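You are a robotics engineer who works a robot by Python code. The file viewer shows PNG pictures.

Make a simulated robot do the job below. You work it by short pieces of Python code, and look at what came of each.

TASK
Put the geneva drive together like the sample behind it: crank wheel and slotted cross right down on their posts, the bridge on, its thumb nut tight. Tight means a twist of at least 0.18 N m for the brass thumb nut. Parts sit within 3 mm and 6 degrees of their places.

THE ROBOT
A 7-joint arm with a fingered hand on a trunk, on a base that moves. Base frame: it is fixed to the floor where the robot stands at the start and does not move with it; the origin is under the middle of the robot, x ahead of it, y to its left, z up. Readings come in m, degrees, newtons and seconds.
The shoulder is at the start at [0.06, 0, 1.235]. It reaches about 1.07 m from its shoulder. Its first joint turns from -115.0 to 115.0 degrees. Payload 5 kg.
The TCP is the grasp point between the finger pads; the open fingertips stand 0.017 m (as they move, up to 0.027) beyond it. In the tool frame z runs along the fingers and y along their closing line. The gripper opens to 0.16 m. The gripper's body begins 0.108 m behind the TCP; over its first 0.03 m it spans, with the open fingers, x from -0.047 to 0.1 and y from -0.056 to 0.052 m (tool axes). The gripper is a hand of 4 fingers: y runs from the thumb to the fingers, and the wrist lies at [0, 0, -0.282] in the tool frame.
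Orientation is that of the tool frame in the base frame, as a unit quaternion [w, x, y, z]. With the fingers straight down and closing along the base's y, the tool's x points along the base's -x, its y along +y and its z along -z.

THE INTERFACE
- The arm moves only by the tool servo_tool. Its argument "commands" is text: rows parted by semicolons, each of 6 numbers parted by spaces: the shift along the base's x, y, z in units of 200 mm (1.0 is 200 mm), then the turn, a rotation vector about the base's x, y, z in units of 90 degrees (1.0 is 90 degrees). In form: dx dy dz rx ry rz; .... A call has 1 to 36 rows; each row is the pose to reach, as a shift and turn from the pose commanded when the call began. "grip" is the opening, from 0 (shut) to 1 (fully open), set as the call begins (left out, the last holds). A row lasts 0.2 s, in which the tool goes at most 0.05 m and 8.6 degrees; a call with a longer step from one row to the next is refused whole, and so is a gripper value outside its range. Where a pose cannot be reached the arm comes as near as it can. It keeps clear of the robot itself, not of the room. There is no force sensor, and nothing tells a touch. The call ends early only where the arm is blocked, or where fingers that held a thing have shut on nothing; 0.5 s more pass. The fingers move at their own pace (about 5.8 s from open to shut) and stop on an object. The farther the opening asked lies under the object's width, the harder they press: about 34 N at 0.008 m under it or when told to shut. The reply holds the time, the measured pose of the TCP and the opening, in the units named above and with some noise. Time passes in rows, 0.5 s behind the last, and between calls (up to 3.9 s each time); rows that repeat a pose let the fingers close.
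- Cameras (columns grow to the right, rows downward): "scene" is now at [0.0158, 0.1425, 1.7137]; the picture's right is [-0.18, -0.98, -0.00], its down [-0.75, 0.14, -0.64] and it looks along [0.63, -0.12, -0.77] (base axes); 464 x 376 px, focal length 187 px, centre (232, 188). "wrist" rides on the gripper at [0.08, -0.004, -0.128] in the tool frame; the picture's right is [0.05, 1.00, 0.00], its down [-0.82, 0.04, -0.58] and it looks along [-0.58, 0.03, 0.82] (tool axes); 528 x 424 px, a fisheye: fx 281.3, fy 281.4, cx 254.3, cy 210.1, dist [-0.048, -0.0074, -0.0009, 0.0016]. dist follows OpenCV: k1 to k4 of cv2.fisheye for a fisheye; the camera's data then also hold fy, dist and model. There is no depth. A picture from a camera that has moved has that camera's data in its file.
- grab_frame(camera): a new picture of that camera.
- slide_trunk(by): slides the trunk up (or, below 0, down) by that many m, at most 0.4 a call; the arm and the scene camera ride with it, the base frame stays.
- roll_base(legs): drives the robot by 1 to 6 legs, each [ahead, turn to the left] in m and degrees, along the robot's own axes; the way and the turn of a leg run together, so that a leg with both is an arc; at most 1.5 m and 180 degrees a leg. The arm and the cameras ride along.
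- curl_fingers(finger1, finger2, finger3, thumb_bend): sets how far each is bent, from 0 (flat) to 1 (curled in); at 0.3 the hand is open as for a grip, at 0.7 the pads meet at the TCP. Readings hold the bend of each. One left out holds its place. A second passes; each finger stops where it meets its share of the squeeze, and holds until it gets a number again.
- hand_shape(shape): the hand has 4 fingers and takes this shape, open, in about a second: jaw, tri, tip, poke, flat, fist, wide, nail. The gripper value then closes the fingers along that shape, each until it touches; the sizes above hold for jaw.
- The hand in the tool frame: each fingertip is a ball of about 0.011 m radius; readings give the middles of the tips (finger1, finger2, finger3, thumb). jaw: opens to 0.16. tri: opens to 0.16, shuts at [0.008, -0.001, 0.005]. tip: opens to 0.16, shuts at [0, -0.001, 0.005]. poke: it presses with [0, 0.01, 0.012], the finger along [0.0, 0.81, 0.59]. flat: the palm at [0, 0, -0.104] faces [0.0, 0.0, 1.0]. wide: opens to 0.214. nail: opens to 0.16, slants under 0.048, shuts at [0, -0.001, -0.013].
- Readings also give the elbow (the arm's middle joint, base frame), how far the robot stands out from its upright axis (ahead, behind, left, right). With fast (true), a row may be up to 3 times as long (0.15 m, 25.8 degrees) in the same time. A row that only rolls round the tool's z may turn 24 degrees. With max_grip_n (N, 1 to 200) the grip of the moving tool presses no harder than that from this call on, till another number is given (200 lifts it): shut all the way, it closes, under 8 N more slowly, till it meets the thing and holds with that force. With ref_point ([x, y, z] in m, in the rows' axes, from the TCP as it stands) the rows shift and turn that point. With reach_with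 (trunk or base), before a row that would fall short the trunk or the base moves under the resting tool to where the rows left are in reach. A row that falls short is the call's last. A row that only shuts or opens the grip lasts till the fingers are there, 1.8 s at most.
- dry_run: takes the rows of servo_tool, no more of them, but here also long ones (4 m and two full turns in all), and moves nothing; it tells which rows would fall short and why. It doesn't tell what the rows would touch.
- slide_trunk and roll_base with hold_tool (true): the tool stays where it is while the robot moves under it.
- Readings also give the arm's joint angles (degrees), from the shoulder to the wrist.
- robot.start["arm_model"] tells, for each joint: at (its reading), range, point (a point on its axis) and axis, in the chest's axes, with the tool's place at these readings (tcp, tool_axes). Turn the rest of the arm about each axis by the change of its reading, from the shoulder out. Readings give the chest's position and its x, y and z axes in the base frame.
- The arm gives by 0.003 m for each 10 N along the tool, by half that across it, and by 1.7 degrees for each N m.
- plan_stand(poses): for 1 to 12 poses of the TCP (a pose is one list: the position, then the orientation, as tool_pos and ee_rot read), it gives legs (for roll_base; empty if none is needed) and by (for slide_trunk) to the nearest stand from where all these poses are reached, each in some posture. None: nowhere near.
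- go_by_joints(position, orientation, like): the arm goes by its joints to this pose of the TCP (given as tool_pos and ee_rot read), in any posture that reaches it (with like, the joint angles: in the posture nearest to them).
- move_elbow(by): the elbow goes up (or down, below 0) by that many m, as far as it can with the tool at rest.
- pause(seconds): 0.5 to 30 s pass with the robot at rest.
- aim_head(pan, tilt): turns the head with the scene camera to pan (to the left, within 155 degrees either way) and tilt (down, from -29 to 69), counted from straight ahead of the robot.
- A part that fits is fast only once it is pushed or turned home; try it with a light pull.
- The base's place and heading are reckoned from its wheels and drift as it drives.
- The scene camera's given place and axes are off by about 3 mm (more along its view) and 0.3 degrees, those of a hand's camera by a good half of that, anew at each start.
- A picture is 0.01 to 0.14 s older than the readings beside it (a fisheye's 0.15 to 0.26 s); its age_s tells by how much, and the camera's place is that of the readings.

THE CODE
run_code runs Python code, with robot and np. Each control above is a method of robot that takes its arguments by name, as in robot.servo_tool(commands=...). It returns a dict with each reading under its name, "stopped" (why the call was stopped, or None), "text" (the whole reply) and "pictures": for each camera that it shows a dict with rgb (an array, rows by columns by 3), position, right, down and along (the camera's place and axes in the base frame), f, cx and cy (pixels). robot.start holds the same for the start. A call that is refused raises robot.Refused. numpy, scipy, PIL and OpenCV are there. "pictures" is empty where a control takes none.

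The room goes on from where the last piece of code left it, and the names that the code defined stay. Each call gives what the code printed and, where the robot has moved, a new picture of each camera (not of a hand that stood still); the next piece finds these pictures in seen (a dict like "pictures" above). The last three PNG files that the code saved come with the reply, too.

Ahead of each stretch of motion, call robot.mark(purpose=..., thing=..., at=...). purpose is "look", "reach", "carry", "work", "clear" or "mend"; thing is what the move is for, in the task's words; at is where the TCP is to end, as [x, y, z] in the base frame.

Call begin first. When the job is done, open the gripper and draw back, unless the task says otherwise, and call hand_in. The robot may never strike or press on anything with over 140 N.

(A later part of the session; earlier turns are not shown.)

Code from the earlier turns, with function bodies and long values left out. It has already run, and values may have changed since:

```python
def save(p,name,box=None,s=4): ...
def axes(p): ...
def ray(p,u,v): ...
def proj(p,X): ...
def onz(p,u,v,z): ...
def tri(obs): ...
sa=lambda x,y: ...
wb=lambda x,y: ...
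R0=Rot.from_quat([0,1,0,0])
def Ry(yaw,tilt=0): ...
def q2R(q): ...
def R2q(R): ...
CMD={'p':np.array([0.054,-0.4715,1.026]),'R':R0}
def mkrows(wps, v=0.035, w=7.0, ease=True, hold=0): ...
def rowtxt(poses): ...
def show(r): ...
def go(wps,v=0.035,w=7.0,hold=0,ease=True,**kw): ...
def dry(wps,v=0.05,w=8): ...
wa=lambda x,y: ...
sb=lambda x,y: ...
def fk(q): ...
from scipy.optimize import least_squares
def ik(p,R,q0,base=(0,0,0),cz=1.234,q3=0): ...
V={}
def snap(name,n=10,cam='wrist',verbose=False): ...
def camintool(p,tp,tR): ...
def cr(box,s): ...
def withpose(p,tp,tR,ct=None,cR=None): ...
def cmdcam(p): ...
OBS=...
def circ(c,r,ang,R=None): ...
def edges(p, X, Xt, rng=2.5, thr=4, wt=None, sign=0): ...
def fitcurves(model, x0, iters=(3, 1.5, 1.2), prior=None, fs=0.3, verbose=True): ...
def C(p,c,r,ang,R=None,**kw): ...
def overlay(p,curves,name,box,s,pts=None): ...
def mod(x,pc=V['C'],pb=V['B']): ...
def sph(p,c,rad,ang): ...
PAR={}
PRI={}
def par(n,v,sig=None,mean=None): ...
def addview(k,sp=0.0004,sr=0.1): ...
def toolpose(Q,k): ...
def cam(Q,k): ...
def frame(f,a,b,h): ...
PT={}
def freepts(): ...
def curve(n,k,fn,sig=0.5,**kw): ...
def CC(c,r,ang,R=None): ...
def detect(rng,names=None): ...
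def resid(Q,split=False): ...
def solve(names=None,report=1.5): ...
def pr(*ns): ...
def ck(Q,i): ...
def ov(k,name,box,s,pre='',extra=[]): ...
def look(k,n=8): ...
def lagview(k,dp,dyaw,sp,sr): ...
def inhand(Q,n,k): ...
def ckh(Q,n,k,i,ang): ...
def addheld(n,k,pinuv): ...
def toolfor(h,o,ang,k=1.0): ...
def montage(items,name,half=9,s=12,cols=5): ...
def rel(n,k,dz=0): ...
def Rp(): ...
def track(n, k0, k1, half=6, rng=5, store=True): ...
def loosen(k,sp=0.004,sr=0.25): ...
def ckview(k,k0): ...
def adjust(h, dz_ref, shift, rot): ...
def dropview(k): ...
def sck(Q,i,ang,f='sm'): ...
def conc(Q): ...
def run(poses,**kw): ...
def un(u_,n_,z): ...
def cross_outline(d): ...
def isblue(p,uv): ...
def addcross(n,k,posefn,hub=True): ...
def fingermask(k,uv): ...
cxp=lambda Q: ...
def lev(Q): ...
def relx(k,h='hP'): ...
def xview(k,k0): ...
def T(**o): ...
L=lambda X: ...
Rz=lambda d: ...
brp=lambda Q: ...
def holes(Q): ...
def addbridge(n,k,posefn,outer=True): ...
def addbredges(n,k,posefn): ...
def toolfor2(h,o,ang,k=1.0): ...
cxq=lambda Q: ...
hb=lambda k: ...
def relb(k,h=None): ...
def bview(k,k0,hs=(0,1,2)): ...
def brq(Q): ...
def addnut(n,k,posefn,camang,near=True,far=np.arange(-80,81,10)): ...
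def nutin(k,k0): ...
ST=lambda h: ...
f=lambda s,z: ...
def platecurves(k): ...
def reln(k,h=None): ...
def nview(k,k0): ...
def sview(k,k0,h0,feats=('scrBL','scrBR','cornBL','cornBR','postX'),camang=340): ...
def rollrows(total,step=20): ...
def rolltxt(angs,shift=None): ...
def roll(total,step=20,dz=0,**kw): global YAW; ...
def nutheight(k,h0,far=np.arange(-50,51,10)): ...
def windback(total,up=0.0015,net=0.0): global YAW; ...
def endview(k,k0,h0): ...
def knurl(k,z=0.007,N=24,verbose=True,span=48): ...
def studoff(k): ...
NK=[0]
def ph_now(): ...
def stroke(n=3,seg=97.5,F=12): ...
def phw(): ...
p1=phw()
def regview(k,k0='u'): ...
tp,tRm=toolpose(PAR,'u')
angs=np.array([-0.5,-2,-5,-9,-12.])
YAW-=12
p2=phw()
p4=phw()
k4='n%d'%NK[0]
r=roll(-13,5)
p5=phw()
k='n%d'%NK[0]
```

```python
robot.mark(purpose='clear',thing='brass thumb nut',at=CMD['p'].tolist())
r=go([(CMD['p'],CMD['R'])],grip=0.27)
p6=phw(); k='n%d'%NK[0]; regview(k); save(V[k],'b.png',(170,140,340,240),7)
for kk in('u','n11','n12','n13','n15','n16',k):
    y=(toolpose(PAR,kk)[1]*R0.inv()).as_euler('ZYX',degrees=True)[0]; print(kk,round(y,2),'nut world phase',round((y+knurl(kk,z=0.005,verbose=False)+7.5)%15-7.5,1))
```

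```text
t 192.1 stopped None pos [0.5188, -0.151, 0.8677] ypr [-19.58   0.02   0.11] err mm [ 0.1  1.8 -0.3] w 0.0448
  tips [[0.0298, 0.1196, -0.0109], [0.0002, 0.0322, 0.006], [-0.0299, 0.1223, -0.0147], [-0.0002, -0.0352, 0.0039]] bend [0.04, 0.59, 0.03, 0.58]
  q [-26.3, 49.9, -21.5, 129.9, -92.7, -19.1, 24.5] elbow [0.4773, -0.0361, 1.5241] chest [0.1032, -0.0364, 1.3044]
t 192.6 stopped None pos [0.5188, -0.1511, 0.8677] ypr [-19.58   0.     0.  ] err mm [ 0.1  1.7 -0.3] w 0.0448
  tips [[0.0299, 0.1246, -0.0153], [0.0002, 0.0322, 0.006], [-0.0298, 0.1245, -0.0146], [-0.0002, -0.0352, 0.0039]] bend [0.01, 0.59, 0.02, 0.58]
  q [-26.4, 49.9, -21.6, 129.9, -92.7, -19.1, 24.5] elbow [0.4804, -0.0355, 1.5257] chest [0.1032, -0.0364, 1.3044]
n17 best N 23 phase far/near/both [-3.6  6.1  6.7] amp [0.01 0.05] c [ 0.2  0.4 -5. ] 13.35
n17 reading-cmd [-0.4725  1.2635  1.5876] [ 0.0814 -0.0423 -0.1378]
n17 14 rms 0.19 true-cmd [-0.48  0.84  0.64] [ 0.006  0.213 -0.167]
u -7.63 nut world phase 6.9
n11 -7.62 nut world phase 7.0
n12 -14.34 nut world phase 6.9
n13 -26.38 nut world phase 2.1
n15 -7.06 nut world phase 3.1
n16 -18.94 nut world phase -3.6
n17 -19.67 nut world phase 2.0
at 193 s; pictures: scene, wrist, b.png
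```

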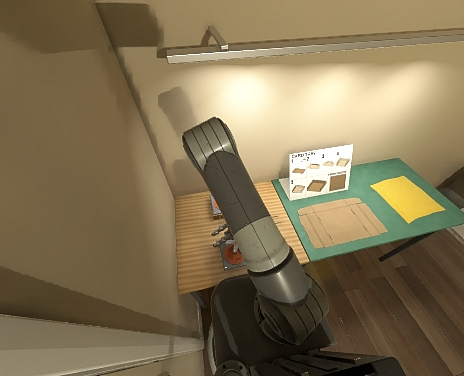

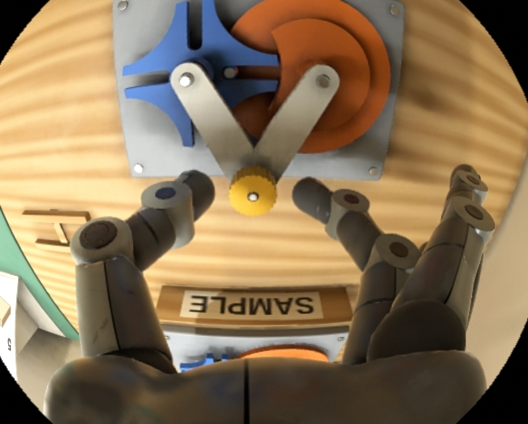

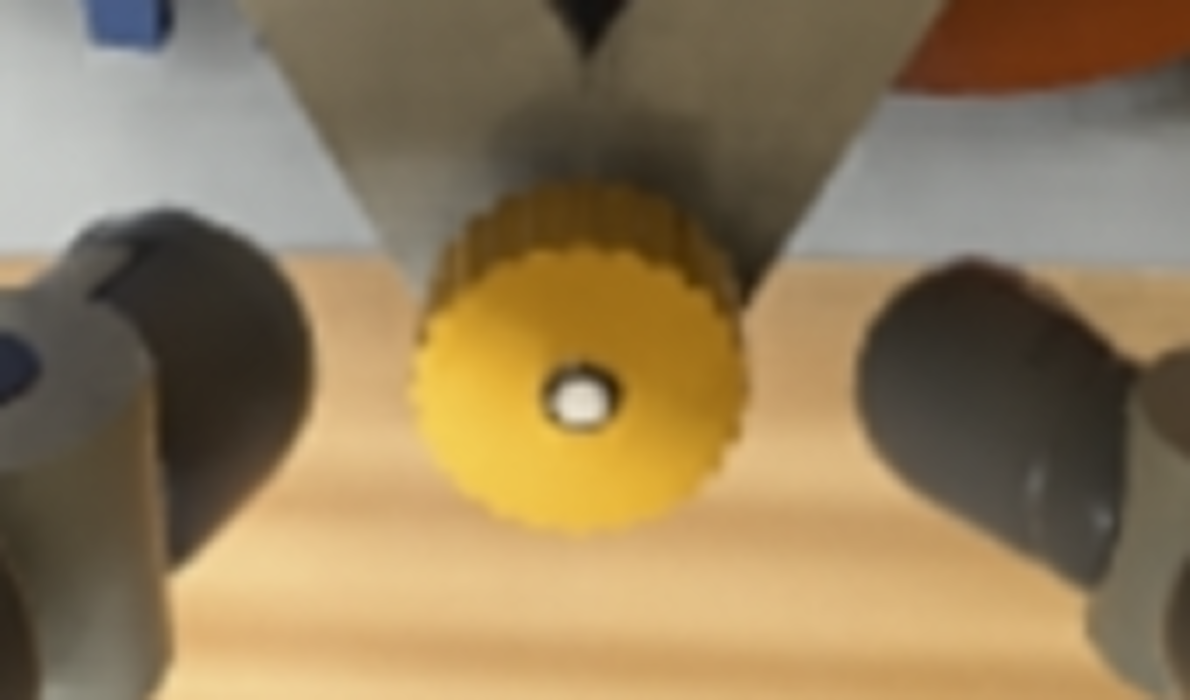

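```python
c=CMD['p'].copy(); e=np.array([0.50,-0.16,0.99])
robot.mark(purpose='clear',thing='geneva drive',at=e.tolist())
r=go([(c+[0,0,0.03],CMD['R'])],v=0.015,ease=False)
r=go([(e,Ry(-17.5))],v=0.025,grip=1.0)
p=look('z'); loosen('z',0.002,0.2)
save(p,'a.png',(160,10,380,190),5.5); save(p,'b.png',(170,190,380,350),5.5)
p=snap('Sz',10,'scene'); save(p,'c.png',(165,170,315,290),7)
```

```text
t 193.4 stopped None pos [0.5183, -0.1513, 0.896] ypr [-19.58  -0.11   0.02] err mm [-0.4  1.5 -2. ] w 0.0448
  tips [[0.0299, 0.1246, -0.0153], [0.0002, 0.0322, 0.006], [-0.0298, 0.1245, -0.0146], [-0.0002, -0.0352, 0.0039]] bend [0.01, 0.59, 0.02, 0.58]
  q [-29.7, 46.1, -25.7, 131.8, -99.4, -21.9, 32.3] elbow [0.4626, -0.0242, 1.5443] chest [0.1032, -0.0363, 1.3044]
t 194.9 stopped None pos [0.4988, -0.1592, 0.9902] ypr [-17.83   0.1   -0.13] err mm [-1.2  0.8  0.2] w 0.1589
  tips [[0.0299, 0.1246, -0.0153], [-0.0002, 0.0911, 0.0054], [-0.0298, 0.1245, -0.0146], [0.0008, -0.0925, 0.0036]] bend [0.01, 0.3, 0.02, 0.3]
  q [-42.9, 33.4, -42.7, 137.6, -117.4, -31.5, 49.9] elbow [0.3871, 0.0093, 1.6096] chest [0.1035, -0.0363, 1.3044]
t 195.4 stopped None pos [0.4987, -0.1592, 0.9902] ypr [-17.83   0.1   -0.13] err mm [-1.3  0.8  0.2] w 0.1589
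  tips [[0.0299, 0.1246, -0.0153], [-0.0002, 0.0911, 0.0054], [-0.0298, 0.1245, -0.0146], [0.0008, -0.0925, 0.0036]] bend [0.01, 0.3, 0.02, 0.3]
  q [-43.0, 33.5, -42.7, 137.6, -117.4, -31.6, 49.9] elbow [0.3871, 0.0093, 1.6096] chest [0.1032, -0.0364, 1.3044]
z reading-cmd [-1.8176  1.9595  0.5611] [ 0.0344  0.094  -0.2304]
at 195 s; pictures: scene, wrist, a.png, b.png, c.png
```

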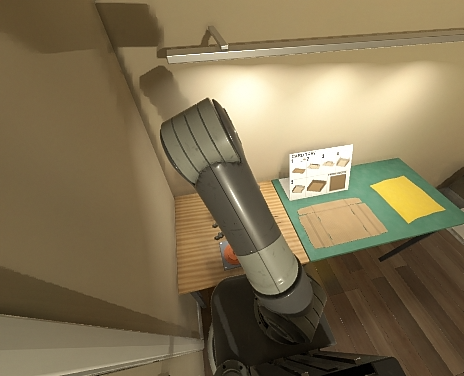

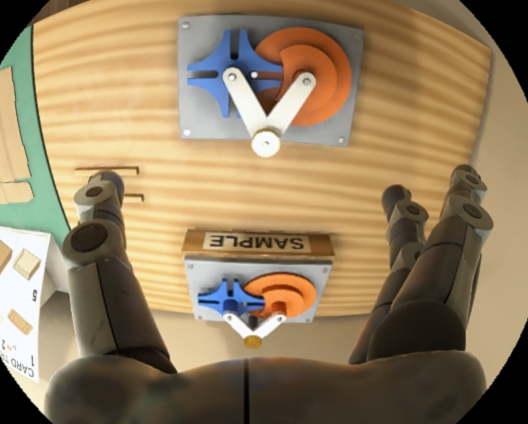

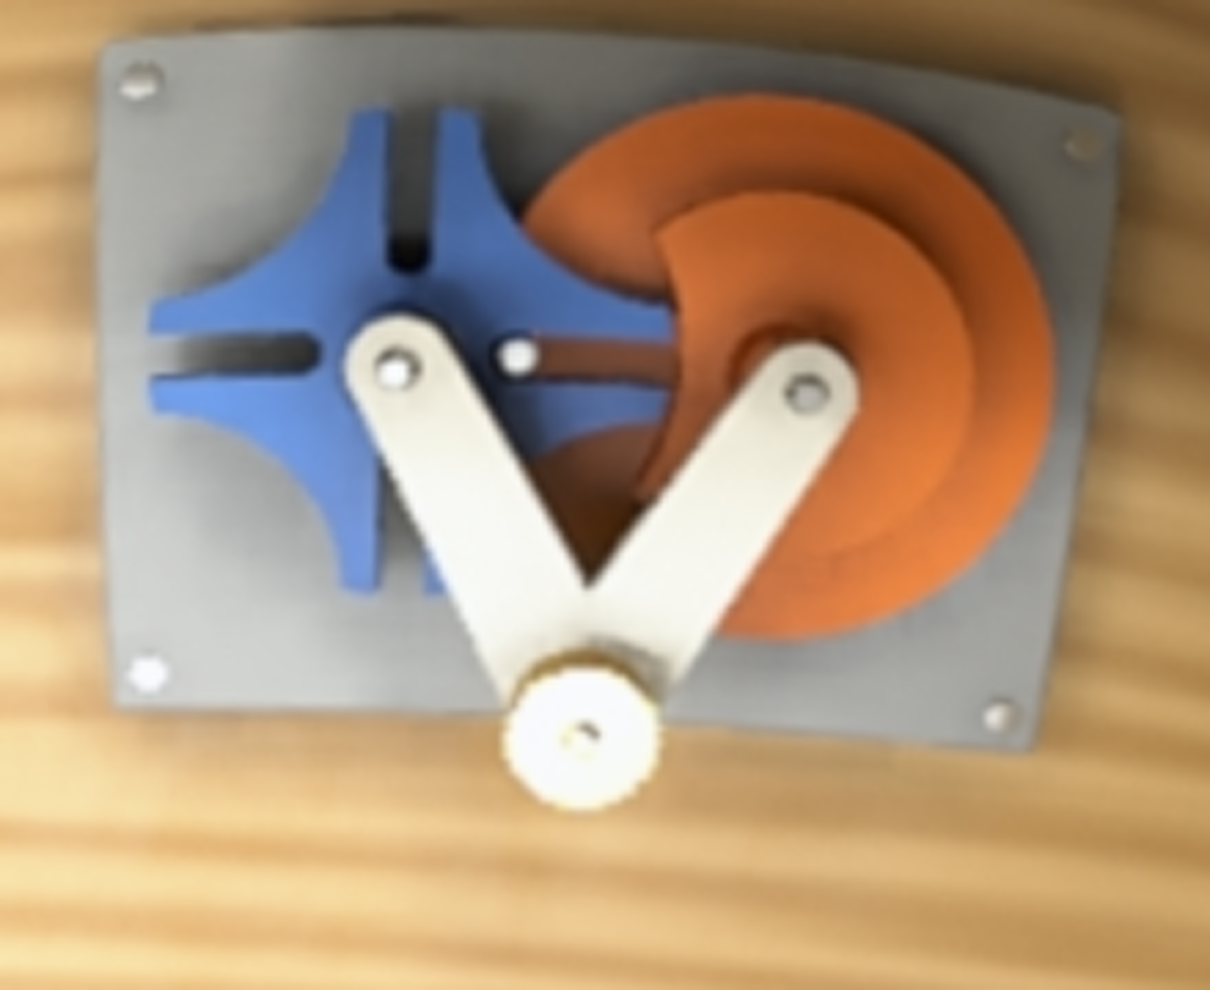

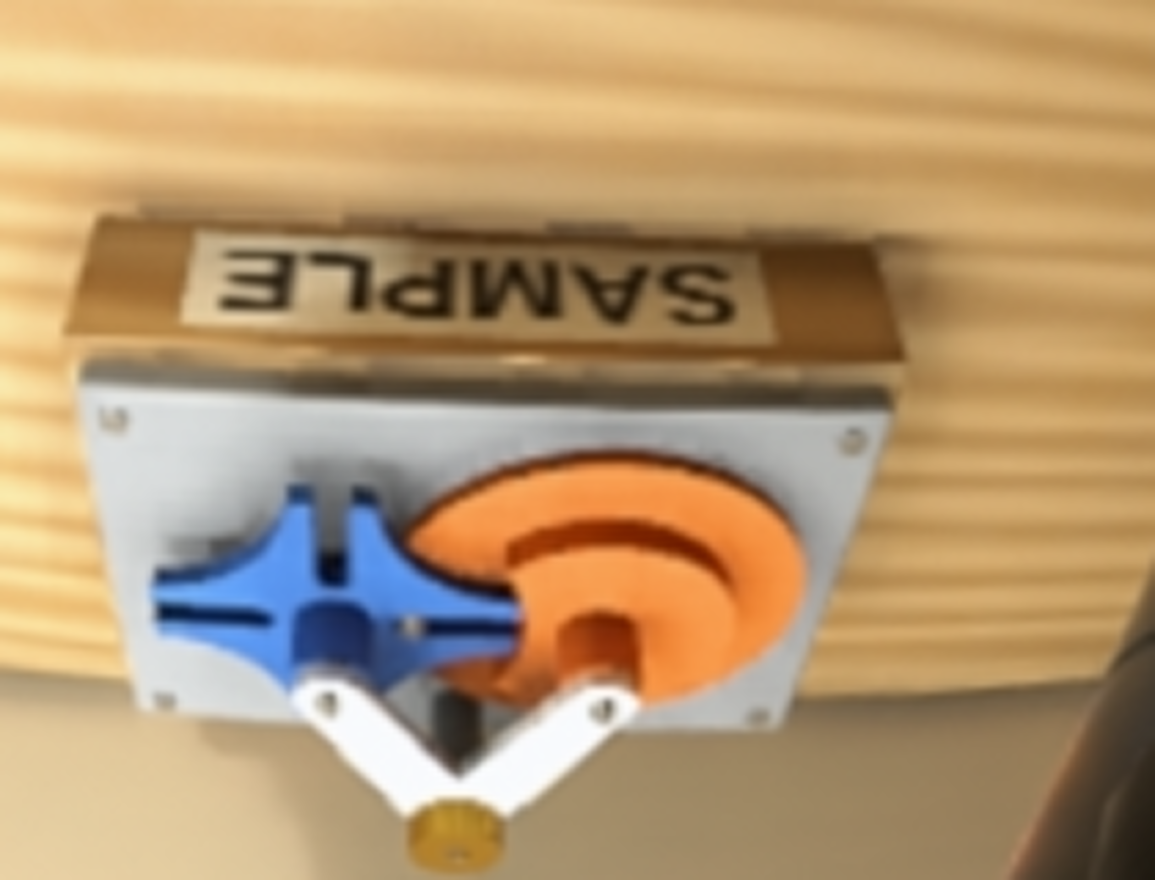

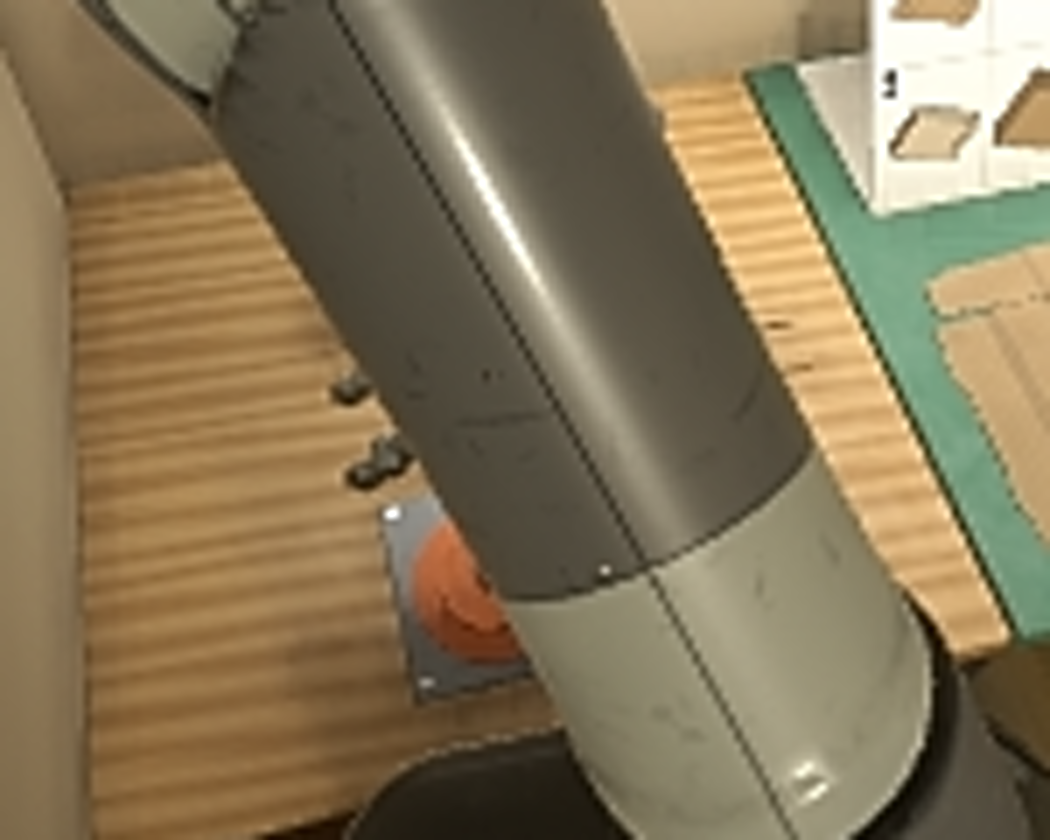

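Request:
hand_in()

```text
Handed in.
```

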